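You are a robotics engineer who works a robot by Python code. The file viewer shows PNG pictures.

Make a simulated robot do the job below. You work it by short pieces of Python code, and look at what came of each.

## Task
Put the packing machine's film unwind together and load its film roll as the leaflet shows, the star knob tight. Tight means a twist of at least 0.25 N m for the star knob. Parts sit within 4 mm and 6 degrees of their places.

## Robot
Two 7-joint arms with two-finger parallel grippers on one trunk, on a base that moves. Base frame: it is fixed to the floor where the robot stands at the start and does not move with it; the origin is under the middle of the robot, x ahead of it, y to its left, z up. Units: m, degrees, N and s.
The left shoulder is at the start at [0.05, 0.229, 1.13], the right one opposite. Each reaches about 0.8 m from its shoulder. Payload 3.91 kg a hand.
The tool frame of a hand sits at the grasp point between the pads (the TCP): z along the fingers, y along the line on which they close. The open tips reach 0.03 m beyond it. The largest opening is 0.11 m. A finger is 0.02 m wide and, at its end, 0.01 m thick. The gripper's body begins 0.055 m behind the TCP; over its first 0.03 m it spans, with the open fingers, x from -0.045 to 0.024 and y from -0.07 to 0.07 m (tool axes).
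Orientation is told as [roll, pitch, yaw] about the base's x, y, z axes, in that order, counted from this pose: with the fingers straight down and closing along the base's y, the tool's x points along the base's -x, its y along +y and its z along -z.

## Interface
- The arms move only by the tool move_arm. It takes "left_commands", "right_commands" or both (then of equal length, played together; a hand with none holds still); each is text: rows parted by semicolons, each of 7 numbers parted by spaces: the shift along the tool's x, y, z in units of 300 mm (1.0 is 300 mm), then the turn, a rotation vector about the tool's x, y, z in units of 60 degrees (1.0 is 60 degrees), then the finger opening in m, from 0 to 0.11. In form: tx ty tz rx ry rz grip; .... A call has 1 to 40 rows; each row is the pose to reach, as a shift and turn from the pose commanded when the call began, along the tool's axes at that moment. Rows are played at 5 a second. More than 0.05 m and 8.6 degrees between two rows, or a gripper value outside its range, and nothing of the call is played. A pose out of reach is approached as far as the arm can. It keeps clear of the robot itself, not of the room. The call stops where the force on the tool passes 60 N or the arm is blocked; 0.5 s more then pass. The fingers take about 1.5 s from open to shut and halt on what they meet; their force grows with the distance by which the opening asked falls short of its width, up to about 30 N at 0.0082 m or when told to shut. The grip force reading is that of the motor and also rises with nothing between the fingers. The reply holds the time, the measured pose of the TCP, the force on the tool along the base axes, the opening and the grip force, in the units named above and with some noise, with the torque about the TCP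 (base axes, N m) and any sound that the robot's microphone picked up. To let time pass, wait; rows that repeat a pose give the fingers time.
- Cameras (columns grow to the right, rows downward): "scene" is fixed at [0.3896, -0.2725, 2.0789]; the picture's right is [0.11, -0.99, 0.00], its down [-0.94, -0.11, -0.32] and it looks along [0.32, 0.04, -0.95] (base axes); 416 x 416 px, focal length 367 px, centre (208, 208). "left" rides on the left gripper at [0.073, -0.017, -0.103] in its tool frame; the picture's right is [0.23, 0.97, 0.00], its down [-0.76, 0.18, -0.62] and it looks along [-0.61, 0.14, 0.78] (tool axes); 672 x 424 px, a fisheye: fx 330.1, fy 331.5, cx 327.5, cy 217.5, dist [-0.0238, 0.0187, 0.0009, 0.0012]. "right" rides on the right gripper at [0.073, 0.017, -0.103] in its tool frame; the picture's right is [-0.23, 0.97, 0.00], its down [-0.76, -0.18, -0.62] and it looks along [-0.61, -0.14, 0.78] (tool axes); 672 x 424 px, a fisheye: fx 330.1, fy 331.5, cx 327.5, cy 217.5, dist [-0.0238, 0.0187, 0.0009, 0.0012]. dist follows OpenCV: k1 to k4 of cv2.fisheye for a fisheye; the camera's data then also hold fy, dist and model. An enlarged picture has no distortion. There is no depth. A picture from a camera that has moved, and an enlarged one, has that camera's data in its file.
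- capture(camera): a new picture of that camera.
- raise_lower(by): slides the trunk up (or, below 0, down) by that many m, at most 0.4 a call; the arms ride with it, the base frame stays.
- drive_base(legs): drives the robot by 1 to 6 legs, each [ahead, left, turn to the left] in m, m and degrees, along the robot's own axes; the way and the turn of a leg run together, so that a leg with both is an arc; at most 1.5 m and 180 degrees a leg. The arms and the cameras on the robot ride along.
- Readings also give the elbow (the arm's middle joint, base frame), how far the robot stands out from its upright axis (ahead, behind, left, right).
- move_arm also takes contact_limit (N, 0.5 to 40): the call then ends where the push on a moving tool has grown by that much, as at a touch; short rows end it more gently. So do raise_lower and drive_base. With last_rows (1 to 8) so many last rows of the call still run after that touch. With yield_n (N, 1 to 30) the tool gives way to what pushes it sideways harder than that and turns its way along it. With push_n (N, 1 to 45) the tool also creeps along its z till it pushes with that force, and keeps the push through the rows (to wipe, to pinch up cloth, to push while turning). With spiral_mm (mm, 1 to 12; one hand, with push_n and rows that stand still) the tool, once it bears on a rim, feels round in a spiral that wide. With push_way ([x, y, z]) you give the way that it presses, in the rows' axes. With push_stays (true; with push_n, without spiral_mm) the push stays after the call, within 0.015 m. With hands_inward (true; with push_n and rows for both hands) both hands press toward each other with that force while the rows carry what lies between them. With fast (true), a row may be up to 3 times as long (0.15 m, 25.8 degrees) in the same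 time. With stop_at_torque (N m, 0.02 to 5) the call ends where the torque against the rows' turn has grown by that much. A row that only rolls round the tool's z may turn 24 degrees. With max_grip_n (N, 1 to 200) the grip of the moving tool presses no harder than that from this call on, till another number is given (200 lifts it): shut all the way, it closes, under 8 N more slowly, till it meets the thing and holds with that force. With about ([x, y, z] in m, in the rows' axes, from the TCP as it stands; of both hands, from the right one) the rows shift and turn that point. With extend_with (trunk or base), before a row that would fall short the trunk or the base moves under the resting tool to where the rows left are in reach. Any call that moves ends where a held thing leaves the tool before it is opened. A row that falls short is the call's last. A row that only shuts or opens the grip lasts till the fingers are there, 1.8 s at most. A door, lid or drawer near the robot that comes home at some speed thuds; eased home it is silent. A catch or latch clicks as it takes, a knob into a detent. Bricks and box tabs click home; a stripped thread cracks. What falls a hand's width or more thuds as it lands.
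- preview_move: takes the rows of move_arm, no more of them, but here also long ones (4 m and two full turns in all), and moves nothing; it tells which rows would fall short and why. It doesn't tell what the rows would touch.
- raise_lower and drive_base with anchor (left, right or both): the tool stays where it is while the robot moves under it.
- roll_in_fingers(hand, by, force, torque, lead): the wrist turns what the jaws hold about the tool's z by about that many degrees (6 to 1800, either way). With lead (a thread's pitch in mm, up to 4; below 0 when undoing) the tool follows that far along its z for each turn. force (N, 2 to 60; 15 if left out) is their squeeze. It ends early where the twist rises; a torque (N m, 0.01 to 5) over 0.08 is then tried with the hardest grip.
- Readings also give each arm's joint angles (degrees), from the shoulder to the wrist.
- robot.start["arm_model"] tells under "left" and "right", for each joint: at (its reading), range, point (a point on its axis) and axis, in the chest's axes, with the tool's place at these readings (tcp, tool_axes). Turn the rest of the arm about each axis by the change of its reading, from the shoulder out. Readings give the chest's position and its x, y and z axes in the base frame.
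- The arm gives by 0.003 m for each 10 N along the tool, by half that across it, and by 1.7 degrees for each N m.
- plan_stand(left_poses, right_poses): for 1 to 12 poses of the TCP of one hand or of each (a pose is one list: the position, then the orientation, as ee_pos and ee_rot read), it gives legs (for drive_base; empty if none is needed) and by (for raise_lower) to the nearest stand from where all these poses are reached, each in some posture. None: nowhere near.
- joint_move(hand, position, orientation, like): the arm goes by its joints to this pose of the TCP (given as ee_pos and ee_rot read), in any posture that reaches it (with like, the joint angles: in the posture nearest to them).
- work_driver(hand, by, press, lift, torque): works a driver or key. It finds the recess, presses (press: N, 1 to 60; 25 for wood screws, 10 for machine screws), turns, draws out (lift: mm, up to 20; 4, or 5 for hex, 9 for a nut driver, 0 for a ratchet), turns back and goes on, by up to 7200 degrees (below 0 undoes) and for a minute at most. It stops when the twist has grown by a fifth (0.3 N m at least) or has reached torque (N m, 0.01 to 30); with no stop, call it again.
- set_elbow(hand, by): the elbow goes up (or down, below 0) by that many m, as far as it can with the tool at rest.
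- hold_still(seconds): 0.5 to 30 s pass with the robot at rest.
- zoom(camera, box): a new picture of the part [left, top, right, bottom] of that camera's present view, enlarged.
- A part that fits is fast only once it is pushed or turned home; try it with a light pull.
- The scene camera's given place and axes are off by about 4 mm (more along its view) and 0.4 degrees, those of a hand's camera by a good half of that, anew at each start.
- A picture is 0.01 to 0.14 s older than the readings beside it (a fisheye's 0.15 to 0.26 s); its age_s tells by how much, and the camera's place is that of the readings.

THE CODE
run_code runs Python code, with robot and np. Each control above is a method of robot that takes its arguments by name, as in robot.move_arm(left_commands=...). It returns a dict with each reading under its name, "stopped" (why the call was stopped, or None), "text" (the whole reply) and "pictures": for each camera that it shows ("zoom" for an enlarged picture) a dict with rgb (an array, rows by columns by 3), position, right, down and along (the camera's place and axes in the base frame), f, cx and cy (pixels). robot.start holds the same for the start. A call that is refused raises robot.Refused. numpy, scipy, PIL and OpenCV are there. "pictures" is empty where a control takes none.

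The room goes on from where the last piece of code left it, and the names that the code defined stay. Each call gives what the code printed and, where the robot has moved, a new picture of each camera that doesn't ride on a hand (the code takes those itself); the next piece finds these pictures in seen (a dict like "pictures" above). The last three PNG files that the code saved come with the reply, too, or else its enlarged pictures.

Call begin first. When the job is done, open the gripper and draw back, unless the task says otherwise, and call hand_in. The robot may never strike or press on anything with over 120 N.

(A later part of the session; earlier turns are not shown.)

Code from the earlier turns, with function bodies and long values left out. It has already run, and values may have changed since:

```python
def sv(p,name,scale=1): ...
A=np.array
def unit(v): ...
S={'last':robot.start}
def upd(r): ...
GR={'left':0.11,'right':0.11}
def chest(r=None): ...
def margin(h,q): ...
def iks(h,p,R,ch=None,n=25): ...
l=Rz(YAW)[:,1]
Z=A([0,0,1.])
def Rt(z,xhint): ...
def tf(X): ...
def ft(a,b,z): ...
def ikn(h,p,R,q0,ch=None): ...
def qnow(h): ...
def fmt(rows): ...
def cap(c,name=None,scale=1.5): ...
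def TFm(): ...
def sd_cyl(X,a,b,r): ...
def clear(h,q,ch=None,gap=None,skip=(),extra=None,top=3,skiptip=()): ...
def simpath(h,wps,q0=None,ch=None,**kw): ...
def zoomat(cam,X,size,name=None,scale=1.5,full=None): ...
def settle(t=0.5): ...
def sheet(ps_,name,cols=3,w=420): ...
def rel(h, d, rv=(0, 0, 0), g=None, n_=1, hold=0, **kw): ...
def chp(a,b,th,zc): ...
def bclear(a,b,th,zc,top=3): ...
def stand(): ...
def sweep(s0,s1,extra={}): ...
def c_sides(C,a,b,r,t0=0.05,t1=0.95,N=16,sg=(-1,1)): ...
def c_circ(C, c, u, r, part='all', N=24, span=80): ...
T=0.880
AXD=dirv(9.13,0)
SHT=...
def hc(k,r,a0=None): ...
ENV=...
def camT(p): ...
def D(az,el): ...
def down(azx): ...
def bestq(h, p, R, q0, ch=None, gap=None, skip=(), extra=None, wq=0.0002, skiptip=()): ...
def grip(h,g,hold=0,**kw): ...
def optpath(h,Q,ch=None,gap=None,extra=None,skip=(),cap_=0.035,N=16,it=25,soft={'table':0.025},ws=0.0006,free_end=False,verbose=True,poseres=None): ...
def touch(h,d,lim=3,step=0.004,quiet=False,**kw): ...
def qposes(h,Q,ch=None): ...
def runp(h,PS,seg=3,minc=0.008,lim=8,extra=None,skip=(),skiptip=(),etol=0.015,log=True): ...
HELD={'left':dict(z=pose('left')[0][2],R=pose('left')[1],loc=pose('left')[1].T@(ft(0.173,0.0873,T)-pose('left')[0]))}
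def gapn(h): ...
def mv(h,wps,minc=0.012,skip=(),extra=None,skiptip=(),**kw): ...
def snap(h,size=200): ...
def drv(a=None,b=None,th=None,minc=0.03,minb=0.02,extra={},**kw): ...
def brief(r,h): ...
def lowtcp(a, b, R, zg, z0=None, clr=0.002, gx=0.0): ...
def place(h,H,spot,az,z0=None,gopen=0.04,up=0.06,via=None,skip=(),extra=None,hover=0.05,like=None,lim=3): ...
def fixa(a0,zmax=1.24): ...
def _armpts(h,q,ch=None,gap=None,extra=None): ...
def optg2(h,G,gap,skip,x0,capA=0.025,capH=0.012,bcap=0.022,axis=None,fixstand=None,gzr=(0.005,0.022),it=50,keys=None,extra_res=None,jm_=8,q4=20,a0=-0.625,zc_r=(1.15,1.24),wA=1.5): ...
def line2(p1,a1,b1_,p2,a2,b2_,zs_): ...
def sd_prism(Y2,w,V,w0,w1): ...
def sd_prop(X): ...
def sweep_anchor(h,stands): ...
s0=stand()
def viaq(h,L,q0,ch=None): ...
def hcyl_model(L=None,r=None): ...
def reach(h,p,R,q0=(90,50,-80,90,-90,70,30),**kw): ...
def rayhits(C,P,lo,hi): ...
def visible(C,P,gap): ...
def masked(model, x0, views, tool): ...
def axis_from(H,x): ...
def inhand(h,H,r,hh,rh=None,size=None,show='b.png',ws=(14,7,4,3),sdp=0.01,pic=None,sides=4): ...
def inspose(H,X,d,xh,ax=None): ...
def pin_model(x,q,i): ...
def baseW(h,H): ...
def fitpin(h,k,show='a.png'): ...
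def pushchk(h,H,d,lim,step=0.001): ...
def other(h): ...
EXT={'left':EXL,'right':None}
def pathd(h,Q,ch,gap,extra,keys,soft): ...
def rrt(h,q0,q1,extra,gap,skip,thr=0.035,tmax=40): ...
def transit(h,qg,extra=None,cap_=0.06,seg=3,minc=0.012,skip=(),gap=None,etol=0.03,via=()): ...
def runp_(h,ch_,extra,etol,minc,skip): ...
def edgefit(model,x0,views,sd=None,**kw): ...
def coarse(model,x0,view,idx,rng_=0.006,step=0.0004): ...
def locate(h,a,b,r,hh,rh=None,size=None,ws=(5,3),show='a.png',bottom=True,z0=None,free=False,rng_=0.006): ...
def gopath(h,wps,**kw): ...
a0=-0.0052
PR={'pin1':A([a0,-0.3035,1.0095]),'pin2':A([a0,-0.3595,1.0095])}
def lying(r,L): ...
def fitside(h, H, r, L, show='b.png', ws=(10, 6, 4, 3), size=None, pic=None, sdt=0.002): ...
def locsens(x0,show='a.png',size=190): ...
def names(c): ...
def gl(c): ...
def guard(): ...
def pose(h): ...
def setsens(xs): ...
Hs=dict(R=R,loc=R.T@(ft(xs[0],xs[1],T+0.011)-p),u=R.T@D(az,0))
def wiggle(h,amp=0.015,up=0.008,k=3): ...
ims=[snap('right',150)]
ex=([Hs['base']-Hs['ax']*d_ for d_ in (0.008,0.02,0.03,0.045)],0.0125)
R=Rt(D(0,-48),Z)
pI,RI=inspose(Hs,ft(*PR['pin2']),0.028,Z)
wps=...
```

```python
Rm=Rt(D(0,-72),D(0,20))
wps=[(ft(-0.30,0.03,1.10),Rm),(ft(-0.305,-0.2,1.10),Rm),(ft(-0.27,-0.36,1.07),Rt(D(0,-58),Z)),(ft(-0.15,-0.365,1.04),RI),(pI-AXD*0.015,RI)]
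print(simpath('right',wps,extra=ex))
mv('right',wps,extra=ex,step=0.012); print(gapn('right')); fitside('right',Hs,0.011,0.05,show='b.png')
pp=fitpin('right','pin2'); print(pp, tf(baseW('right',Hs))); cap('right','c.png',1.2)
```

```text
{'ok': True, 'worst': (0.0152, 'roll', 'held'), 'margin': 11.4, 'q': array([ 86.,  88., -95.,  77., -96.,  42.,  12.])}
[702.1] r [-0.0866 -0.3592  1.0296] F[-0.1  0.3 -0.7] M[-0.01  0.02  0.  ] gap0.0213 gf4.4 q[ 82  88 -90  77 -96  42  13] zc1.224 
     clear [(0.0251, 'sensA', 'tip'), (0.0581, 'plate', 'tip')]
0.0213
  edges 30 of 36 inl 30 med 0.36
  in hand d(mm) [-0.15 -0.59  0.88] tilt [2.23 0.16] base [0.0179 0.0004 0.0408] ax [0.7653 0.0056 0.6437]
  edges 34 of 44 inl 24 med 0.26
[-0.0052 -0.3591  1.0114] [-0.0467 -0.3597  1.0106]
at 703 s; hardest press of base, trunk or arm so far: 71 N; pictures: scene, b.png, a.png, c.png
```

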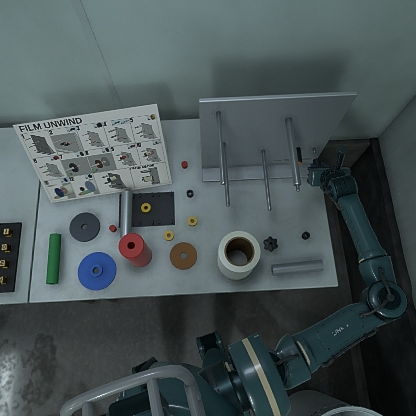

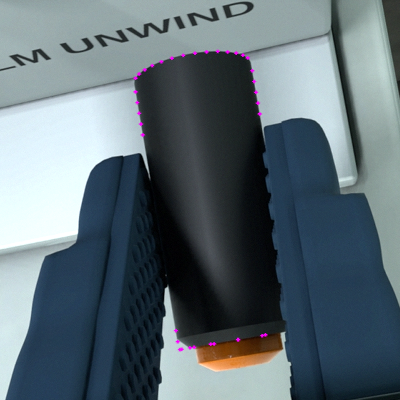

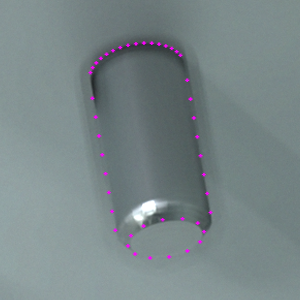

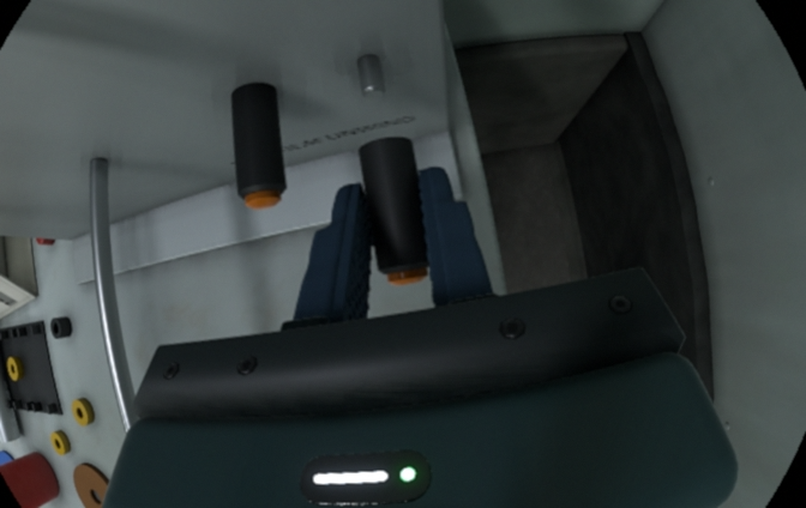

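```python
Hs['base']=A([0.0174,0.0003,0.0416]); Hs['ax']=unit([0.752,0.002,0.659])
Xp=ft(a0,-0.3592,1.0104)
pI,RI=inspose(Hs,Xp,0.0225,Z)
mv('right',(pI,RI),extra=ex,step=0.005,contact_limit=3,minc=0.003); settle()
print(tf(baseW('right',Hs))); pp=fitpin('right','pin2'); print(pp)
Ht=dict(Hs); fitside('right',Ht,0.011,0.05,show=None); print(tf(baseW('right',Ht)))
p=zoomat('right',Xp-AXD*0.02,130,'b.png',1)
```

```text
[703.9] r [-0.0689 -0.3592  1.0306] F[ 1.1 -0.7  0.5] M[ 0.01 -0.03  0.  ] gap0.0213 gf4.6 q[ 82  85 -90  72 -95  41  10] zc1.223 
     clear [(0.0254, 'sensA', 'tip'), (0.0395, 'plate', 'tip')]
[-0.0284 -0.3593  1.0094]
  edges 31 of 44 inl 25 med 0.3
[-0.0052 -0.3593  1.0098]
  edges 28 of 36 inl 28 med 0.38
  in hand d(mm) [-0.2  -0.52  0.91] tilt [2.18 0.17] base [0.0179 0.0004 0.0407] ax [0.7647 0.0056 0.6444]
[-0.0287 -0.3593  1.0103]
at 705 s; hardest press of base, trunk or arm so far: 71 N; pictures: scene, a.png, b.png
```

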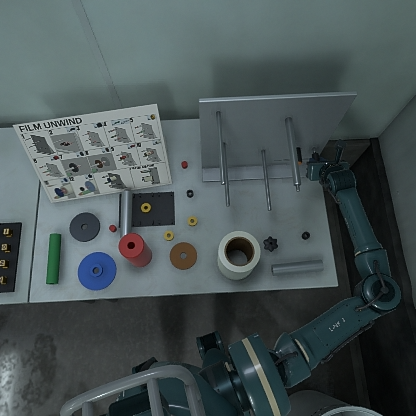

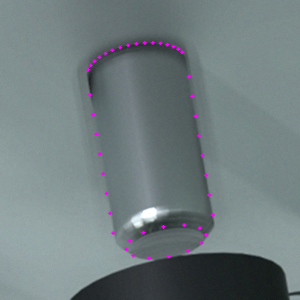

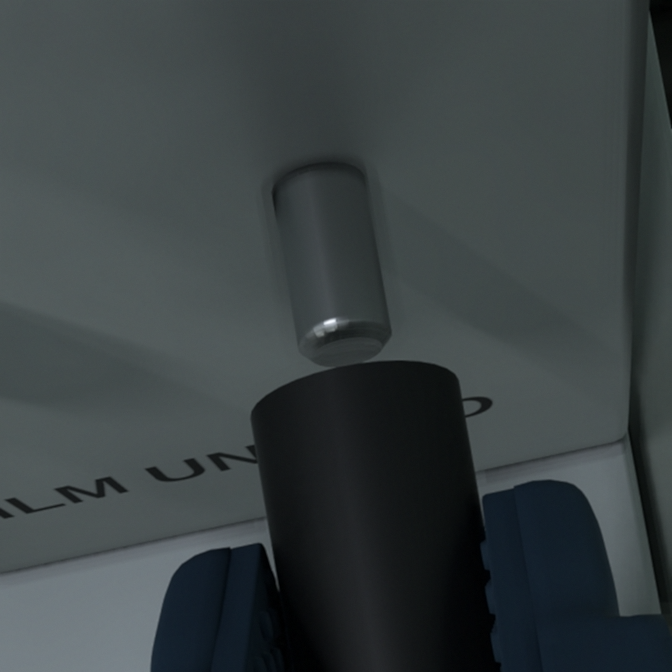

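```python
r=pushchk('right',Hs,0.016,3); print([l_ for l_ in r['text'].split('\n') if 'sound' in l_ or 'heard' in l_])
settle(); Ht=dict(Hs); fitside('right',Ht,0.011,0.05,show=None); p=zoomat('right',Xp-AXD*0.02,150,'b.png',0.9)
```

```text
[708.5] r [-0.0519 -0.3599  1.0287] F[-0.5 -0.4 -0.3] M[-0.03  0.02  0.  ] gap0.0213 gf5.3 q[ 81  82 -89  67 -93  42   8] zc1.223 
   base [-0.0116 -0.3601  1.0085]
[]
  edges 29 of 36 inl 29 med 0.49
  in hand d(mm) [-0.11 -0.71  0.91] tilt [2.2  0.14] base [0.0178 0.0004 0.0409] ax [0.7649 0.0052 0.6441]
at 709 s; hardest press of base, trunk or arm so far: 71 N; pictures: scene, b.png
```

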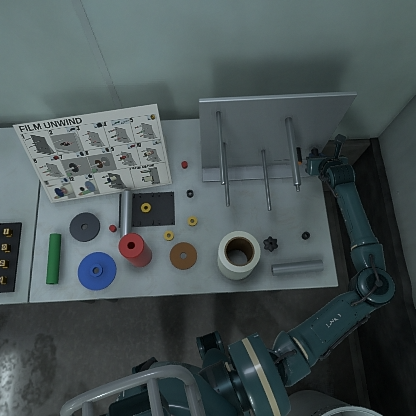

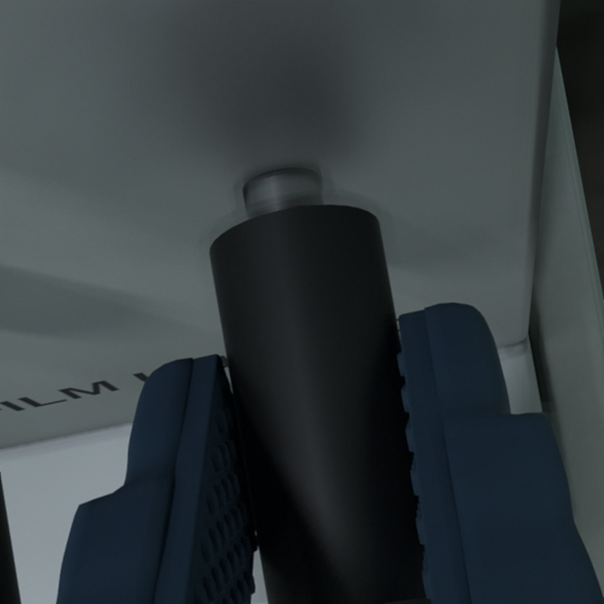

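```python
grip('right',0.0,max_grip_n=14)
r=pushchk('right',Hs,0.012,9); print(r['text'][-300:])
settle(); Ht=dict(Hs); fitside('right',Ht,0.011,0.05,show=None); print(tf(baseW('right',Ht))); p=zoomat('right',Xp-AXD*0.02+l*0.028,220,'b.png',0.9)
```

```text
[709.8] r [-0.0519 -0.3598  1.0283] F[ 0.1  0.4 -0.2] M[0.   0.02 0.  ] gap0.0208 gf14.4 q[ 81  82 -89  68 -93  41   8] zc1.223 
[713.0] r [-0.045  -0.3596  1.029 ] F[-3.3  0.   0.9] M[0.02 0.11 0.01] gap0.0208 gf14.2 q[ 82  80 -91  65 -91  41   6] zc1.228 STOP stopped in row 12 (right hand): the force on the tool changed by as much as was asked; the commanded heard: snap
   base [-0.0047 -0.3599  1.0087]
41, 0.0003], [-0.4841, 0.875, -0.0002], [-0.0004, 0.0, 1.0]]
heard: snap
hardest press of base, trunk or arm so far: 71 N
stops so far: 2
stopped in row 12 (right hand): the force on the tool changed by as much as was asked; the commanded pose now lies on the row's line, as far along as the tool got
  edges 23 of 35 inl 21 med 0.14
  in hand d(mm) [ 0.08 -1.    0.82] tilt [0.73 0.03] base [0.0174 0.0002 0.0417] ax [0.7481 0.0032 0.6635]
[-0.0047 -0.3598  1.0087]
at 713 s; hardest press of base, trunk or arm so far: 71 N; pictures: scene, b.png
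```

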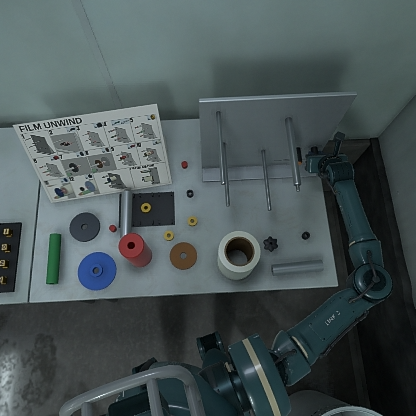

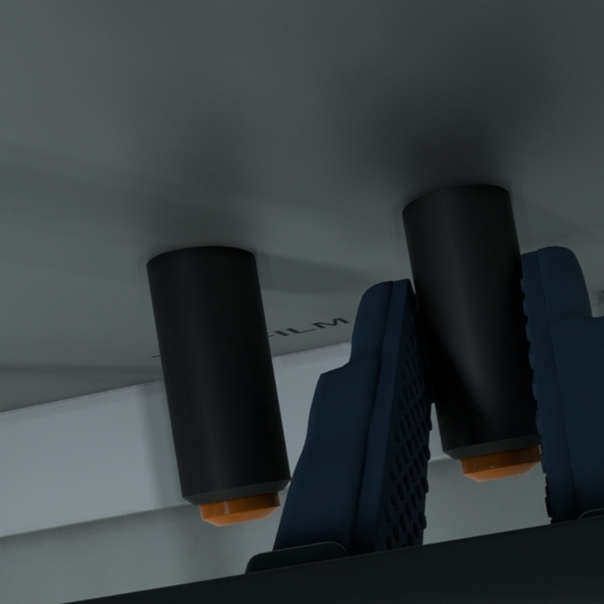

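```python
r=pushchk('right',Hs,-0.005,4)
r=pushchk('right',Hs,0.004,5)
grip('right',0.036,hold=1); EXT['right']=None
ENV['sensB']=lambda X:sd_cyl(X,[-0.06,-0.3595,1.0095],[-0.005,-0.3595,1.0095],0.011)
touch('right',-AXD*0.04+Z*0.03,lim=4,step=0.005)
settle(); p=zoomat('right',Xp-AXD*0.025+l*0.028,200,'b.png',0.9)
```

```text
[714.7] r [-0.045  -0.3596  1.029 ] F[ 0.3  0.1 -2.4] M[ 0.01 -0.    0.04] gap0.0208 gf14.2 q[ 82  80 -91  65 -92  41   6] zc1.228 STOP stopped in row 4 (right hand): the force on the tool changed by as much as was asked; the commanded 
   base [-0.0046 -0.3598  1.0089]
[716.1] r [-0.045  -0.3595  1.029 ] F[-1.1  0.1 -0.8] M[-0.05  0.07  0.  ] gap0.0208 gf13.9 q[ 82  80 -91  65 -92  41   6] zc1.228 STOP stopped in row 4 (right hand): the force on the tool changed by as much as was asked; the commanded 
   base [-0.0046 -0.3597  1.0089]
[716.8] r [-0.0457 -0.358   1.0294] F[-0.2  0.2 -0.2] M[-0.04  0.02 -0.01] gap0.0359 gf0.1 q[ 82  80 -91  65 -92  41   6] zc1.228 
[719.3] r [-0.0857 -0.3587  1.0588] F[ 0.1 -0.5 -0.3] M[0.02 0.02 0.03] gap0.0359 gf0.0 q[ 85  89 -89  78 -97  46  12] zc1.228 
at 720 s; hardest press of base, trunk or arm so far: 71 N; pictures: scene, b.png
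```

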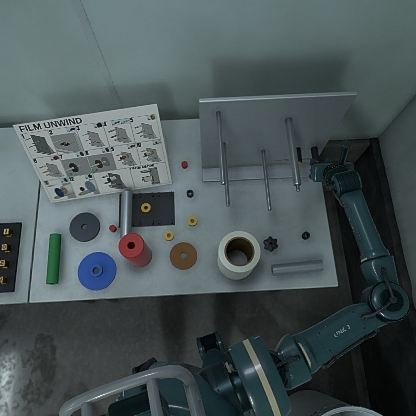

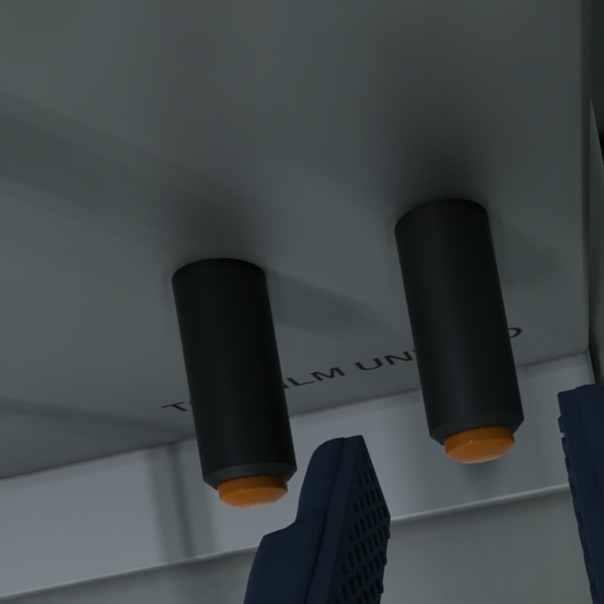

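```python
HL=HELD['left']; inhand('left',HL,0.012,0.018,rh=0.0072,show='b.png',sdp=0.02); print(HL['ax'])
def hdir(phi): return np.cos(np.radians(phi))*Z+np.sin(np.radians(phi))*l
def ipose(H,X,d,phi,ax=None):
    ax=AXD if ax is None else ax; ref=[0,0,-1] if abs(H['ax'][2])<0.97 else [1,0,0]
    R=Rt(ax,hdir(phi))@Rt(H['ax'],ref).T; return A(X)-ax*d-R@H['base'],R
def tipW(k): return ft(*SHT[k])
def insopt(h,H,k,dend,phi,st=None,ex=None,gap=None,q0s=None,d0=-0.02,skip=(),N=5):
    ch=chp(*st) if st is not None else chest(); out=None; sk=tuple(skip)
    L=[ipose(H,tipW(k),-d,phi) for d in np.linspace(d0,dend,N)]
    mid=N//2; seeds=q0s or [x[1] for x in iks(h,*L[mid],ch,n=8) if x[0]>5][:3]
    for q0 in seeds:
        qm,ok=bestq(h,*L[mid],A(q0,float),ch,gap,sk,None)
        if not ok: continue
        Q={mid:qm}; good=True
        for seq in (range(mid+1,N),range(mid-1,-1,-1)):
            q=qm
            for i in seq: q,ok=ikn(h,*L[i],q,ch); Q[i]=q; good&=ok
        if not good: continue
        cl=min(clear(h,Q[i],ch,gap,sk+(k,'plate'),None,1)[0] for i in range(N)); mg=min(margin(h,Q[i]) for i in range(N))
        cl2=min(clear(h,Q[i],ch,gap,[e for e in ENV if e not in (k,'plate')],None,1,skiptip=(k,'plate'))[0] for i in range(N))
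        sc=min(cl[0],0.04)+0.0015*min(mg,25)+min(cl2[0],0.01)
        if out is None or sc>out[0]: out=(round(sc,3),cl,cl2,round(mg),Q[0].round().astype(int),Q[N-1].round().astype(int))
    return out
import time; t0=time.time()
for st in [(-0.68,-0.05,0,1.22),(-0.70,0.03,-10,1.22)]:
    print(st,bclear(*st,top=2))
    for k in ('s1','s2'):
        for phi in (45,90):
            print('  ',k,phi,insopt('left',HL,k,0.2025,phi,st))
print(time.time()-t0)
```

```text
edges 59 of 71 inl 44 med 0.16
  in hand: base [-0.0157  0.0001  0.0269] was [-0.0156 -0.0003  0.0272] tilt [-0.07  0.3 ]
[-0.9053 -0.0008  0.4247]
(-0.68, -0.05, 0, 1.22) [(0.1085, 'drum', 'foot'), (0.1245, 'legR', 'shin')]
   s1 45 (0.084, (0.0367, 'gusL', 'tip'), (0.0218, 'plate', 'plug'), 25, array([ 76,  27, -41, 119,  75, -88,  91]), array([ 86,  12, -44,  60,  75, -77,  50]))
   s1 90 (0.07, (0.0375, 'gusL', 'tip'), (0.0388, 'plate', 'plug'), 15, array([ 112,   55, -110,  129,  -48,  -11, -123]), array([  77,   28,  -63,   71,  -46,   31, -149]))
   s2 45 (0.049, (0.0107, 'core', 'elbow'), (0.012, 'plate', 'plug'), 19, array([ 55,  33, -55, 125,  54, -70,  89]), array([ 69,  15, -54,  67,  72, -60,  49]))
   s2 90 (0.051, (0.0164, 'core', 'fore'), (0.0212, 'plate', 'plug'), 16, array([  89,   45, -121,  121,  -76,  -30, -118]), array([  93,   18, -131,   62, -112,  -43,  -52]))
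(-0.7, 0.03, -10, 1.22) [(0.1721, 'drum', 'foot'), (0.1766, 'apron', 'thigh')]
   s1 45 (0.075, (0.0367, 'gusL', 'tip'), (0.0218, 'plate', 'plug'), 19, array([ 74,  21, -38, 117,  63, -96,  96]), array([ 84,  12, -39,  61,  65, -78,  56]))
   s1 90 (0.069, (0.0375, 'gusL', 'tip'), (0.0388, 'plate', 'plug'), 14, array([  61,   46,  -53,  130, -139,   31,  -51]), array([  74,   31,  -58,   74,  -64,   26, -134]))
   s2 45 (0.066, (0.0235, 'gusL', 'plug'), (0.012, 'plate', 'plug'), 21, array([  94,   37,  -97,  123, -130,   49,  -57]), array([  91,   24,  -95,   67,  -84,   36, -118]))
   s2 90 (0.046, (0.0011, 'core', 'fore'), (0.0212, 'plate', 'plug'), 23, array([  72,   46, -101,  121,  129,   26,   31]), array([  85,   27, -112,   65,   60,   29,  124]))
5.8149919509887695
at 720 s; hardest press of base, trunk or arm so far: 71 N; pictures: b.png
```

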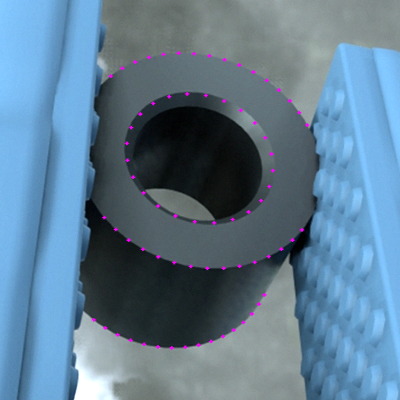

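```python
STC=[-0.68,-0.05,0,1.22]
Rm=Rt(D(0,-72),D(0,20))
wps=[(ft(-0.17,-0.365,1.06),Rt(D(0,-52),Z)),(ft(-0.28,-0.36,1.09),Rm),(ft(-0.32,-0.2,1.11),down(10))]
print(simpath('right',wps)); mv('right',wps)
s0=stand(); s1=A([-0.68,-0.05,s0[2],s0[3]]); print(sweep(s0,s1,{'left':EXT['left']}),sweep(s1,A(STC),{'left':EXT['left']}))
s1=A([s0[0],s0[1],0,s0[3]]); print(sweep(s0,s1,{'left':EXT['left']}),sweep(s1,A(STC),{'left':EXT['left']}))
```

```text
{'ok': True, 'worst': (0.009, 'main', 'cam'), 'margin': 13.1, 'q': array([ 84.,  95., -70., 120., -82., 102.,  36.])}
CLEAR? {'ok': True, 'worst': (0.009, 'main', 'cam'), 'margin': 13.1, 'q': array([ 84.,  95., -70., 120., -82., 102.,  36.])}
Traceback (most recent call last):
  File "code148", line 4, in <module>
    print(simpath('right',wps)); mv('right',wps)
                                 ~~^^^^^^^^^^^^^
  File "code70", line 8, in mv
    if s['worst'][0]<minc: print('CLEAR?',s); raise RuntimeError('clearance')
                                              ^^^^^^^^^^^^^^^^^^^^^^^^^^^^^^^
RuntimeError: clearance
at 720 s; hardest press of base, trunk or arm so far: 71 N; pictures: none, as the robot has not moved
```

```python
wps=[(ft(-0.17,-0.365,1.06),Rt(D(0,-52),Z)),(ft(-0.31,-0.37,1.09),Rm),(ft(-0.345,-0.22,1.11),Rt(D(0,-80),D(0,20)))]
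print(simpath('right',wps)); mv('right',wps)
s0=stand(); s1=A([-0.68,-0.05,s0[2],s0[3]]); print(sweep(s0,s1,{'left':EXT['left']}),sweep(s1,A(STC),{'left':EXT['left']}))
s1=A([s0[0],s0[1],0,s0[3]]); print(sweep(s0,s1,{'left':EXT['left']}),sweep(s1,A(STC),{'left':EXT['left']}))
```

```text
{'ok': True, 'worst': (0.0323, 'sensB', 'tip'), 'margin': 13.7, 'q': array([ 82., 107., -68., 130., -86.,  92.,  43.])}
[722.6] r [-0.3445 -0.2204  1.111 ] F[ 0.7  0.4 -0.6] M[-0.03  0.01 -0.02] gap0.0359 gf0.1 q[ 84 108 -71 131 -87  92  43] zc1.231 
     clear [(0.0566, 'main', 'cam'), (0.0597, 'roll', 'tip')]
((0.0479, 'main', 'cam', 'right'), (0.1221, 'drum', 'foot')) ((0.0745, 'main', 'body', 'right'), (0.1085, 'drum', 'foot'))
((0.0566, 'main', 'cam', 'right'), (0.1768, 'roll', 'shoulder')) ((0.126, 'rwall', 'elbow', 'right'), (0.1085, 'drum', 'foot'))
at 723 s; hardest press of base, trunk or arm so far: 71 N; pictures: scene
```

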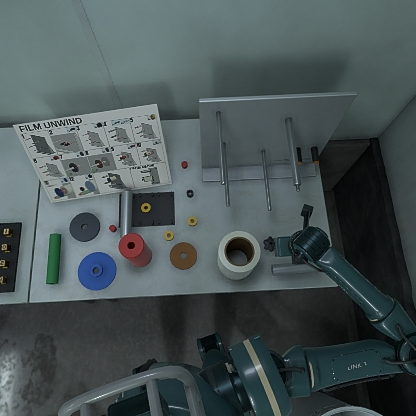

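```python
exL=EXT['left']
drv(th=0,extra={'left':exL}); drv(a=-0.68,b=-0.05,extra={'left':exL})
print(gapn('left'),tf(pose('left')[0]),tf(pose('right')[0]),qnow('left').round(),qnow('right').round())
for k in ('s1','s2'):
    for phi in (30,45,60,75):
        print('  ',k,phi,insopt('left',HL,k,0.2025,phi))
```

```text
stand [-0.762   0.0964  0.3404  1.2308] None sweep ((0.0566, 'main', 'cam', 'right'), (0.1768, 'roll', 'shoulder')) []
stand [-0.6806 -0.0539  0.5731  1.2303] None sweep ((0.126, 'rwall', 'elbow', 'right'), (0.1085, 'drum', 'foot')) []
0.0222 [-0.5089  0.6064  1.3596] [-0.3902 -0.4886  1.1097] [  83.  124.  -36.  106. -103.   95.   36.] [ 84. 108. -71. 131. -87.  92.  43.]
   s1 30 (0.071, (0.0395, 'gusL', 'tip'), (0.024, 'plate', 'plug'), 15, array([ 155,   24, -131,  114,  -47,   33, -109]), array([ 122,    9, -121,   53,  -41,   54, -141]))
   s1 45 (0.084, (0.0367, 'gusL', 'tip'), (0.0218, 'plate', 'plug'), 25, array([118,  44, -92, 119, -84,  48, -87]), array([ 104,   20,  -86,   60,  -68,   55, -132]))
   s1 60 (0.076, (0.0355, 'gusL', 'tip'), (0.0248, 'plate', 'plug'), 20, array([112,  50, -93, 124,  90, -33,  98]), array([ 96,  25, -80,  65, 118, -46,  46]))
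   s1 75 (0.071, (0.0362, 'gusL', 'tip'), (0.0341, 'plate', 'plug'), 17, array([ 115,   54, -106,  127, -108,   10,  -63]), array([  88,   28,  -74,   69,  -53,   37, -141]))
   s2 30 (0.056, (0.0201, 'gusL', 'plug'), (0.0121, 'plate', 'plug'), 17, array([ 128,   21, -129,  122,   68,  -29,  122]), array([ 103,   12, -114,   63,  113,  -39,   51]))
   s2 45 (0.062, (0.0236, 'gusL', 'plug'), (0.0121, 'plate', 'plug'), 19, array([ 57,  35, -59, 125,  54, -66,  89]), array([ 70,  16, -57,  66,  75, -57,  48]))
   s2 60 (0.064, (0.0263, 'gusL', 'tip'), (0.0125, 'plate', 'plug'), 19, array([ 65,  46, -76, 125,  52, -36, 101]), array([ 73,  23, -72,  67, 104, -37,  39]))
   s2 75 (0.063, (0.0272, 'gusL', 'finger'), (0.0176, 'plate', 'plug'), 17, array([  59,   49,  -78,  124, -139,   16,  -69]), array([  98,   19, -130,   65, -130,  -30,  -42]))
at 726 s; hardest press of base, trunk or arm so far: 71 N; pictures: scene
```

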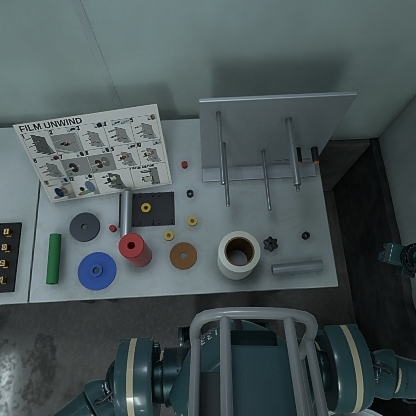

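```python
def occl(C,P,cyls):
    # True where the sight line from C to P misses all the cylinders (a,b,r)
    ok=np.ones(len(P),bool); t=np.linspace(0.2,0.995,80); X=(C+(P[:,None]-C)*t[None,:,None]).reshape(-1,3)
    for a_,b_,r_ in cyls: ok&=sd_cyl(X,a_,b_,r_).reshape(len(P),-1).min(1)>0.0008
    return ok
def fitshaft(h,k,H=None,r=0.006,show='a.png',size=130,Ls=0.06,tip=None,ws=(20,10,5,3),rtip=None):
    settle(); X0=tipW(k) if tip is None else tip; p=zoomat(h,X0+AXD*0.01,size); q=camT(p); pt,R=pose(h)
    def m0(x,q,i):
        C=q['position']; t=X0+l*x[0]+Z*x[1]
        return [c_sides(C,t+AXD*0.001,t+AXD*Ls,r,0.0,1,24),c_circ(C,t,AXD,rtip or r-0.001,'all',20)]
    x0=np.zeros(2); m1=masked(m0,x0,[(p,q)],[(pt,R,gapn(h))]); P=m1(x0,q,0)[0][0]; ok=np.ones(len(P),bool)
    if H is not None: b_=pt+R@H['base']; ok=occl(q['position'],P,[(b_,b_-R@H['ax']*H['L'],H['r'])])
    def m(x,q,i): a_,b_=m1(x,q,i)[0]; return [(a_[ok],b_[ok])]
    x=edgefit(m,x0,[(p,q)],sd=[.003,.003],ws=ws,show=show,w_=360,gain=2,minedge=0.04); X=X0+l*x[0]+Z*x[1]
    print('  shaft off (b,z) mm',(x*1000).round(2),'' if H is None else f"part - tip {((tf(baseW(h,H))-tf(X))*1000).round(1)}"); return X
HL['L']=0.018; HL['r']=0.012
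p,R=ipose(HL,tipW('s1'),0.03,45)
q,ok=ikn('left',p,R,[118,44,-92,119,-84,48,-87]); print(q.round(),ok,clear('left',q,extra=exL))
pB=p+hdir(45)*0.03-AXD*0.02; qB,ok=ikn('left',pB,R,q); print(qB.round(),ok)
Q=optpath('left',[qnow('left'),qB],extra=exL,cap_=0.06,N=12,it=8)
```

```text
[119.  44. -92. 121. -85.  48. -85.] True [(0.024, 's1', 'held'), (0.1524, 's2', 'tip'), (0.176, 'main', 'tip')]
[121.  49. -89. 124. -79.  51. -87.] True
0 [-0.509  0.606  1.359] z [ 0.4  0.6 -0.6] x [0.3 0.6 0.8] [  83  124  -36  106 -103   95   36] 0.228 self fore
1 [-0.442  0.582  1.339] z [ 0.6  0.5 -0.6] x [0.5 0.4 0.8] [  86  117  -41  107 -101   91   25] 0.226 self fore
2 [-0.38   0.545  1.326] z [ 0.7  0.4 -0.6] x [0.6 0.1 0.8] [ 90 110 -46 109 -99  87  14] 0.224 self fore
3 [-0.326  0.495  1.319] z [ 0.7  0.2 -0.6] x [ 0.7 -0.2  0.7] [ 93 103 -51 111 -97  83   3] 0.221 self fore
4 [-0.281  0.436  1.316] z [ 0.8  0.1 -0.6] x [ 0.6 -0.4  0.7] [ 97  97 -56 112 -94  79  -9] 0.218 self fore
5 [-0.248  0.371  1.316] z [ 0.8 -0.1 -0.6] x [ 0.4 -0.7  0.6] [100  90 -60 114 -92  75 -20] 0.215 self fore
6 [-0.227  0.301  1.316] z [ 0.8 -0.2 -0.6] x [ 0.1 -0.9  0.5] [104  83 -65 116 -90  71 -31] 0.212 self fore
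7 [-0.219  0.231  1.316] z [ 0.8 -0.3 -0.6] x [-0.1 -0.9  0.4] [107  76 -70 117 -88  67 -42] 0.209 self fore
8 [-0.222  0.162  1.313] z [ 0.7 -0.5 -0.6] x [-0.4 -0.9  0.2] [111  69 -75 119 -86  63 -53] 0.183 s1 tip
9 [-0.235  0.098  1.305] z [ 0.6 -0.5 -0.6] x [-0.7 -0.8  0. ] [114  62 -80 121 -84  59 -65] 0.121 s1 tip
10 [-0.256  0.041  1.293] z [ 0.5 -0.6 -0.6] x [-0.8 -0.6 -0.2] [118  56 -85 122 -81  55 -76] 0.067 s1 held
11 [-0.283 -0.008  1.275] z [ 0.4 -0.6 -0.6] x [-0.9 -0.3 -0.3] [121  49 -89 124 -79  51 -87] 0.048 s1 held
at 726 s; hardest press of base, trunk or arm so far: 71 N; pictures: none, as the robot has not moved
```

```python
runp('left',qposes('left',Q)[1:],seg=4,lim=None,extra=exL,etol=0.03,log=False)
mv('left',(p,R),extra=exL,step=0.01)
X=fitshaft('left','s1',HL); cap('left','b.png',1.2)
```

```text
[740.5] l [-0.2821 -0.0089  1.2757] F[ 0.1 -0.1 -0.5] M[0.   0.01 0.01] gap0.0221 gf16.7 q[119  48 -88 124 -82  52 -85] zc1.235 
[741.7] l [-0.264  -0.0302  1.2549] F[ 0.3  0.1 -1.3] M[0.   0.01 0.  ] gap0.0221 gf16.1 q[116  44 -90 121 -87  49 -84] zc1.235 
     clear [(0.0358, 's1', 'tip'), (0.1514, 's2', 'tip')]
  edges 23 of 34 inl 19 med 0.48
  shaft off (b,z) mm [-0.81  0.38] part - tip [-31.1   0.5   0.7]
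at 742 s; hardest press of base, trunk or arm so far: 71 N; pictures: scene, a.png, b.png
```

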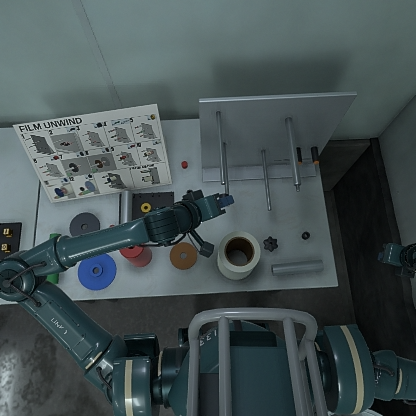

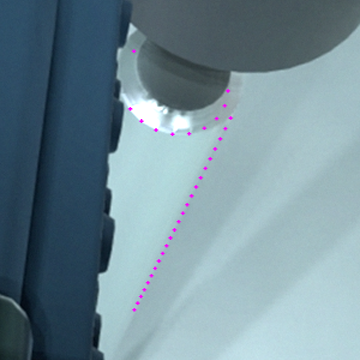

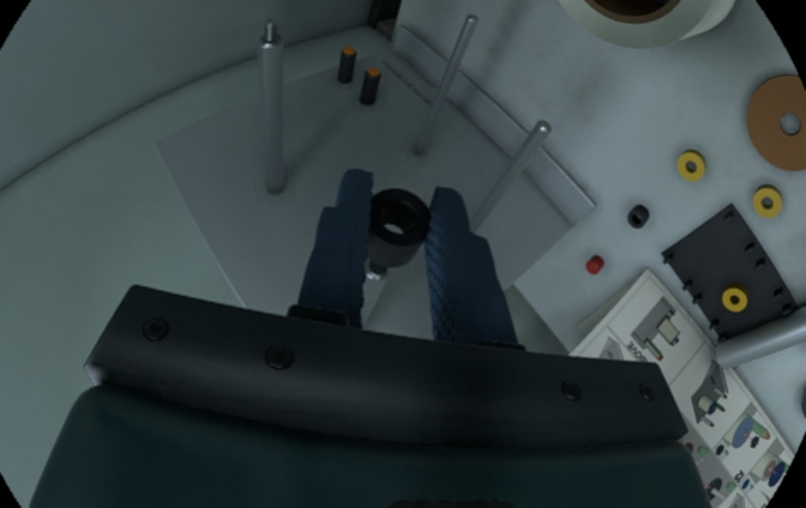

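```python
X=fitshaft('left','s1',HL,rtip=0.004)
def slide(h,H,X,d,phi,lim=4,step=0.004,minc=0.002,skip=(),quiet=False,ax=None):
    p,R=ipose(H,X,-d,phi,ax); r=mv(h,(p,R),step=step,contact_limit=lim,minc=minc,skip=skip,skiptip=('s1','s2','s3','main','plate'),quiet=True)
    if not quiet: brief(r,h); print('    base - tip (mm)',((tf(baseW(h,H))-tf(X))*1000).round(1),'base a',tf(baseW(h,H))[0].round(4))
    return r
r=slide('left',HL,X,-0.004,45); r=slide('left',HL,X,0.025,45,lim=3,step=0.002)
snapi=snap('left',150); sv(snapi,'b.png',0.7)
```

```text
edges 28 of 37 inl 25 med 0.53
  shaft off (b,z) mm [-1.86 -0.99] part - tip [-31.1   1.4   2.1]
[745.6] l [-0.2371 -0.0306  1.2537] F[-0.3 -0.1 -0.2] M[-0.02  0.01  0.  ] gap0.0221 gf16.6 q[115  42 -91 116 -85  48 -89] zc1.234 
    base - tip (mm) [-3.8  0.9  1. ] base a -0.2115
[747.0] l [-0.2322 -0.0303  1.2536] F[-0.2 -0.8 -0.9] M[0.01 0.01 0.01] gap0.0221 gf16.6 q[114  42 -91 115 -84  48 -90] zc1.234 STOP stopped in row 5 (left hand): the force on the tool changed by as much as was asked; the commanded p
    base - tip (mm) [1.1 1.2 0.9] base a -0.2066
at 747 s; hardest press of base, trunk or arm so far: 71 N; pictures: scene, a.png, b.png
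```

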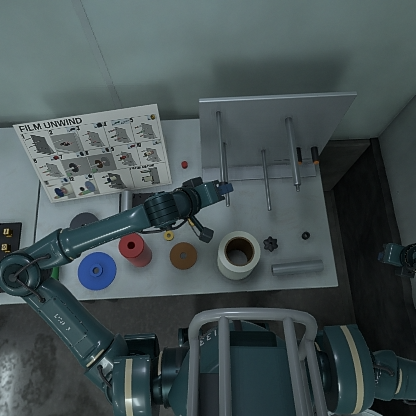

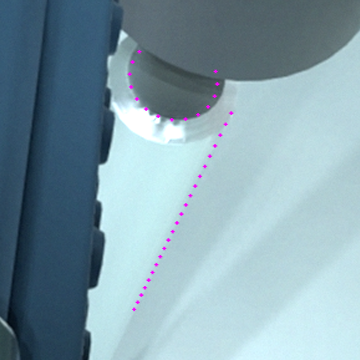

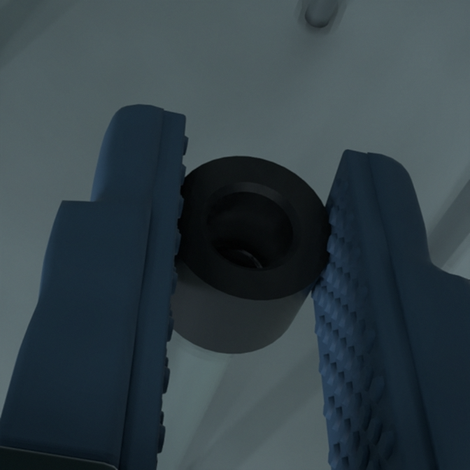

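```python
rel('left',-l*0.0012-Z*0.0008); settle(); print(((tf(baseW('left',HL))-tf(X))*1000).round(1))
r=touch('left',AXD*0.024,lim=6,step=0.002); print(((tf(baseW('left',HL))-tf(X))*1000).round(1))
r=settle(1); brief(r,'left'); sv(snap('left',150),'b.png',0.7)
```

```text
[1.  0.7 0.6]
[750.6] l [-0.2096 -0.0317  1.2521] F[-0.7  2.5 -2.6] M[0.1  0.04 0.01] gap0.0221 gf16.6 q[113  40 -91 110 -84  48 -94] zc1.234 
[23.7 -0.1 -0.6]
[751.6] l [-0.2094 -0.0317  1.2521] F[-0.4  2.6 -2.3] M[0.06 0.09 0.03] gap0.0221 gf16.3 q[113  40 -91 110 -84  48 -94] zc1.234
at 752 s; hardest press of base, trunk or arm so far: 71 N; pictures: scene, b.png
```

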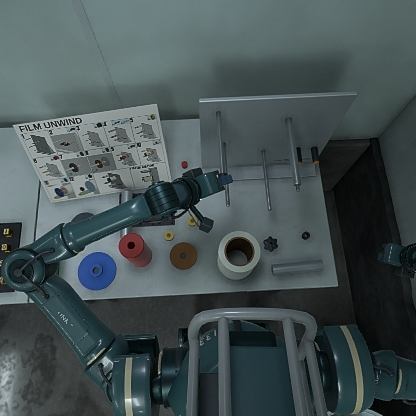

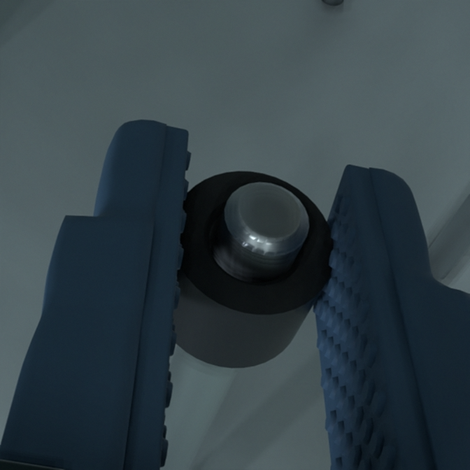

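```python
def force(h): return A(S['last'][h+'_ft_force'],float)
def follow(h,H,a_end,F0=(0,0,-0.5),lim=8,step=0.025,k=6000.,row=0.005,maxc=0.001,ax=None,skip=(),minc=0.004,log=True):
    ax=AXD if ax is None else ax
    for i in range(40):
        a_=tf(baseW(h,H))[0]; d=min(step,a_end-a_)
        if d<0.001: break
        F=force(h)-A(F0); F=F-(F@ax)*ax; c=F/k if np.linalg.norm(F)>1.2 else F*0; c*=min(1,maxc/(np.linalg.norm(c)+1e-9))
        p_,R_=pose(h); s=simpath(h,[(p_+ax*min(d,max(0.001,-0.006-a_)),R_)],skip=skip,skiptip=('s1','s2','s3','main','plate'))
        if s['worst'][0]<minc or not s['ok']: print('CLEAR?',s); raise RuntimeError('clearance')
        r=touch(h,ax*d+c,lim=lim,step=row if a_+d<a_end-0.008 else 0.003,quiet=True)
        if log: print('  ',tf(baseW(h,H)),(force(h)@TFm()).round(1),s['worst'],'mg',s['margin'],'STOP' if r['stopped'] else '',[x for x in r['text'].split('\n') if x.startswith('heard')])
        if r['stopped']: break
    brief(S['last'],h); return S['last']
r=follow('left',HL,0.0); sv(snap('left',200),'b.png',0.7)
```

```text
[-0.1593 -0.0433  1.2405] [ 0.1  0.2 -0.3] (0.0535, 's1', 'body') mg 36.4  []
   [-0.1361 -0.0444  1.2399] [-0.8 -0.4 -2.1] (0.0507, 's1', 'body') mg 41.9  []
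   [-0.1076 -0.0438  1.2404] [-0.3  0.1  0.9] (0.0495, 's1', 'body') mg 47.8  []
   [-0.0845 -0.0445  1.239 ] [ 0.   0.1 -0.6] (0.0498, 's1', 'body') mg 54.0  []
   [-0.0595 -0.0442  1.2396] [ 1.   0.4 -0.6] (0.0492, 's1', 'body') mg 50.9  []
   [-0.0347 -0.0449  1.2399] [ 0.3 -0.2  1.2] (0.045, 'plate', 'plug') mg 47.5  []
   [-0.0097 -0.0439  1.2412] [ 1.2 -0.2 -0.7] (0.0236, 'plate', 'plug') mg 41.8  []
   [-0.0054 -0.0439  1.2392] [-2.7  0.9  1.5] (0.022, 'plate', 'plug') mg 40.8 STOP []
[764.3] l [-0.0309 -0.0313  1.2518] F[-2.7  0.9  1.5] M[-0.    0.06 -0.03] gap0.0221 gf16.1 q[ 102   19  -84   60  -70   56 -132] zc1.236 STOP stopped in row 4 (left hand): the force on the tool changed by as much as was asked; the commanded p
at 764 s; hardest press of base, trunk or arm so far: 71 N; pictures: scene, b.png
```

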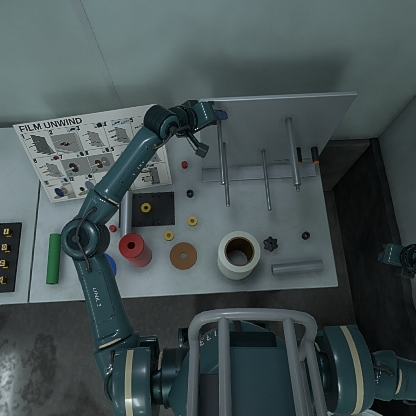

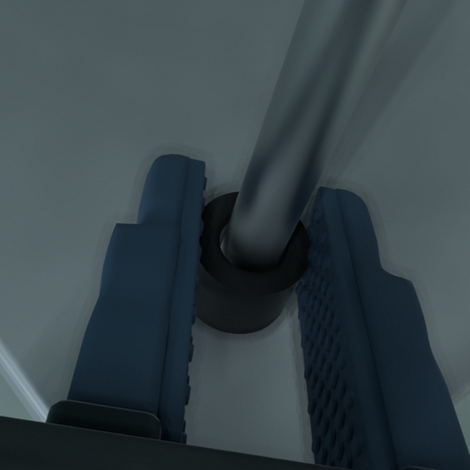

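```python
grip('left',0.036,hold=1); EXT['left']=None
touch('left',hdir(45)*0.035-AXD*0.02,lim=4,step=0.006)
settle(); zoomat('left',ft(a0-0.009,-0.0439,1.24),150,'b.png',0.6)
ENV['spA']=hc('s1',0.012,a0-0.018)
def pickopts(h,a,b,zg,azs,els,gap,skip,st=None,z0=None,q0s=None,top=8,up=0.05,xs_=(1,)):
    ch=chp(*st) if st is not None else chest(); out=[]
    for el in els:
        for az in azs:
          for sx in xs_:
            R=Rt(D(az,el),sx*D(az,el+90)); p,gz=lowtcp(a,b,R,zg,z0=z0)
            for q0 in (q0s or [x[1] for x in iks(h,p,R,ch,n=6) if x[0]>3][:2]):
                q,ok=bestq(h,p,R,A(q0,float),ch,gap,skip,None,skiptip=('table',))
                if not ok: continue
                q2,ok=ikn(h,p+Z*up,R,q,ch)
                cl=min(clear(h,qq,ch,gap,skip,None,1,('table',))[0] for qq in (q,q2)); mg=min(margin(h,q),margin(h,q2))
                if ok: out.append((round(min(cl[0],0.03)+0.001*min(mg,25),3),az,el,sx,cl,round(mg),q.round().astype(int)))
    out.sort(key=lambda x:-x[0])
    for o in out[:top]: print('  ',o)
    return out
o1=pickopts('left',-0.0967,0.0513,T+0.009,range(-100,21,20),(-32,-40),0.04,('sp1',))
o2=pickopts('right',-0.2644,-0.3262,T+0.009,range(0,141,20),(-32,-40),0.04,('sp2',))
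```

```text
[765.0] l [-0.0291 -0.0329  1.2532] F[ 0.7 -0.6  0.6] M[-0.05 -0.02 -0.02] gap0.0362 gf0.1 q[ 102   19  -84   59  -70   56 -132] zc1.235 
[767.1] l [-0.0495 -0.0082  1.2767] F[ 0.5 -0.1  0.1] M[-0.03 -0.04  0.  ] gap0.0362 gf0.0 q[ 104   24  -84   65  -70   58 -130] zc1.235 
   (0.044, 0, -40, 1, (0.0199, 'y2', 'plug'), 24, array([  85,   23, -123,   95,   21,  -59,  -70]))
   (0.036, -80, -40, 1, (0.0113, 'rack', 'plug'), 41, array([ 63,  32, -79,  59, 123, -53, 103]))
   (0.028, -80, -32, 1, (0.0026, 'rack', 'plug'), 43, array([ 54,  31, -64,  56, 121, -58,  96]))
   (0.025, 20, -40, 1, (0.0014, 'core', 'fore'), 24, array([  41,   14,  -61,   87,   -7,  -85, -104]))
   (0.025, 20, -40, 1, (0.0108, 'roll', 'wrist'), 15, array([ 21,  -6, -29,  87, 148,  75,  49]))
   (0.024, 0, -40, 1, (0.0199, 'y2', 'plug'), 4, array([ 12, -15, -10,  95, 160,  60,   9]))
   (0.019, -60, -32, 1, (-0.0059, 'core', 'fore'), 46, array([ 66,  42, -95,  78, -43,  20, -71]))
   (0.019, -60, -32, 1, (-0.0065, 'core', 'fore'), 48, array([ 65,  42, -93,  78, -46,  21, -69]))
   (0.055, 80, -40, 1, (0.0322, 'table', 'plug'), 29, array([  81,   73, -118,   93,  -29,   44, -104]))
   (0.05, 140, -40, 1, (0.0319, 'table', 'plug'), 20, array([  82,   41, -122,   56,  -35,   92, -139]))
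   (0.049, 80, -40, 1, (0.0322, 'table', 'plug'), 19, array([  88,   72, -127,   93,  -24,   43, -107]))
   (0.048, 120, -40, 1, (0.0319, 'table', 'plug'), 18, array([ 49,  52, -62,  67, 117, -95,  68]))
   (0.047, 100, -40, 1, (0.0322, 'table', 'plug'), 17, array([ 20,  47, -17,  80,  99, -95,  87]))
   (0.046, 80, -32, 1, (0.0209, 'table', 'plug'), 40, array([  4,  53, -10,  88, 111, -74,  94]))
   (0.044, 100, -32, 1, (0.0209, 'table', 'plug'), 23, array([  81,   60, -123,   73,  -16,   69, -125]))
   (0.04, 100, -32, 1, (0.021, 'table', 'plug'), 19, array([ 22,  48, -21,  73, 108, -95,  81]))
at 768 s; hardest press of base, trunk or arm so far: 71 N; pictures: scene, b.png
```

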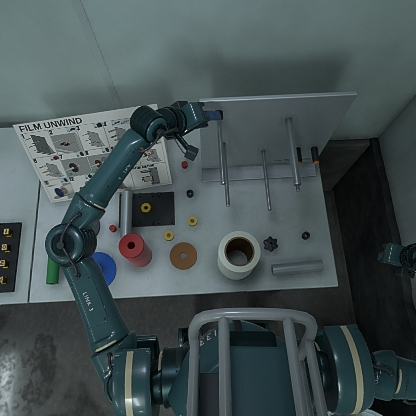

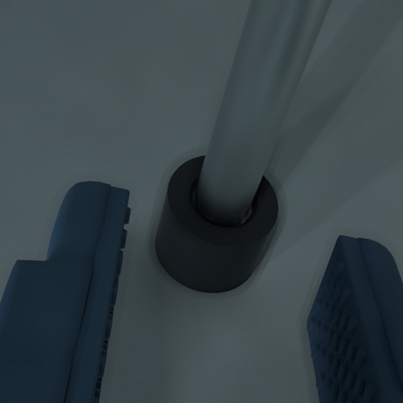

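```python
def hypH(el,zg,r,L,z0=0.0,sx=1):
    R=Rt(D(0,el),sx*D(0,el+90)); p,gz=lowtcp(0,0,R,T+zg); loc=R.T@(ft(0,0,T+z0)-p); return dict(R=R,loc=loc,base=loc,ax=-R.T@Z,r=r,L=L)
Hh=hypH(-40,0.009,0.012,0.018)
for phi in (30,45,60,75,90): print('L s2',phi,insopt('left',Hh,'s2',0.2025,phi,gap=0.023,q0s=[[94,37,-97,123,-130,49,-57],[100,30,-100,95,-90,40,-90]]))
for phi in (-100,-80,-60,-40,-20,0,20): print('R s3',phi,insopt('right',Hh,'s3',0.2025,phi,gap=0.023))
pickopts('left',-0.0967,0.0513,T+0.009,(-90,-85,-80,-75,-70),(-40,-43),0.04,('sp1',),q0s=[[63,32,-79,59,-57,53,-77]],top=5);
```

```text
L s2 30 (0.051, (0.0182, 'gusL', 'tip'), (0.0332, 's2', 'cam'), 15, array([ 106,   28, -109,  129, -137,   61,  -50]), array([ 103,   16, -114,   76, -107,   33,  -92]))
L s2 45 (0.048, (0.0192, 'gusL', 'tip'), (0.0333, 's2', 'cam'), 12, array([  87,   38,  -97,  132, -151,   57,  -51]), array([  95,   23, -106,   79, -113,   24,  -87]))
L s2 60 (0.038, (0.0213, 'gusL', 'tip'), (0.0332, 's2', 'cam'), 4, array([  56,   43,  -73,  132, -160,   49,  -59]), array([  80,   27,  -88,   79, -115,   18,  -92]))
L s2 75 (0.023, (0.0089, 'core', 'fore'), (0.0332, 's2', 'cam'), 3, array([  30,   38,  -52,  130, -161,   37,  -70]), array([  77,   29,  -92,   78, -117,    1,  -83]))
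L s2 90 (0.008, (-0.0294, 'core', 'fore'), (0.0333, 's2', 'cam'), 18, array([   3,   15,  -25,  126, -133,   34, -115]), array([  39,    9,  -28,   74,  -94,   30, -147]))
R s3 -100 (0.042, (-0.0059, 'sensA', 'plug'), (0.0333, 's3', 'cam'), 30, array([ 25,  67, -67, 114,  54,  32,  94]), array([ 59,  39, -84,  62,  35,  39, 133]))
R s3 -80 (0.039, (-0.0034, 'sensA', 'plug'), (0.0333, 's3', 'cam'), 21, array([-11,  37,  -5, 123,  89, -33,  32]), array([ 33,  22, -16,  71,  96, -45,  16]))
R s3 -60 (0.031, (-0.0003, 'sensA', 'body'), (0.0333, 's3', 'cam'), 14, array([ 55,  75, -83, 130,  10, -14, 128]), array([  92,   42, -121,   79,   35,   12,  128]))
R s3 -40 (0.044, (0.0205, 'sensA', 'body'), (0.0333, 's3', 'cam'), 9, array([  16,   55,  -28,  135, -137,   56, -108]), array([  48,   32,  -38,   83, -122,   54, -137]))
R s3 -20 (0.005, (-0.0161, 'main', 'wrist'), (0.0333, 's3', 'cam'), 7, array([ 52,  58, -64, 137,  36, -72,  84]), array([ 66,  35, -65,  84,  52, -57,  55]))
R s3 0 (-0.008, (-0.0317, 'main', 'fore'), (0.0333, 's3', 'cam'), 9, array([  69,   47,  -81,  135, -145,   92,  -96]), array([  76,   30,  -78,   82, -135,   69, -123]))
R s3 20 (0.018, (-0.014, 'main', 'fore'), (0.0333, 's3', 'cam'), 15, array([ 110,   25, -124,  129,   53,  -87,  103]), array([ 102,   16, -122,   78,   60,  -64,   69]))
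   (0.04, -85, -43, 1, (0.0145, 'rack', 'plug'), 52, array([ 65,  29, -80,  55, -58,  58, -80]))
   (0.04, -80, -43, 1, (0.0148, 'rack', 'finger'), 55, array([ 65,  32, -81,  60, -60,  52, -74]))
   (0.038, -75, -43, 1, (0.0133, 'rack', 'finger'), 58, array([ 65,  35, -83,  66, -62,  46, -67]))
   (0.037, -90, -43, 1, (0.0121, 'leaf', 'body'), 46, array([ 66,  26, -79,  48, -57,  65, -87]))
   (0.036, -80, -40, 1, (0.0112, 'rack', 'plug'), 55, array([ 63,  32, -79,  59, -57,  53, -77]))
at 768 s; hardest press of base, trunk or arm so far: 71 N; pictures: none, as the robot has not moved
```

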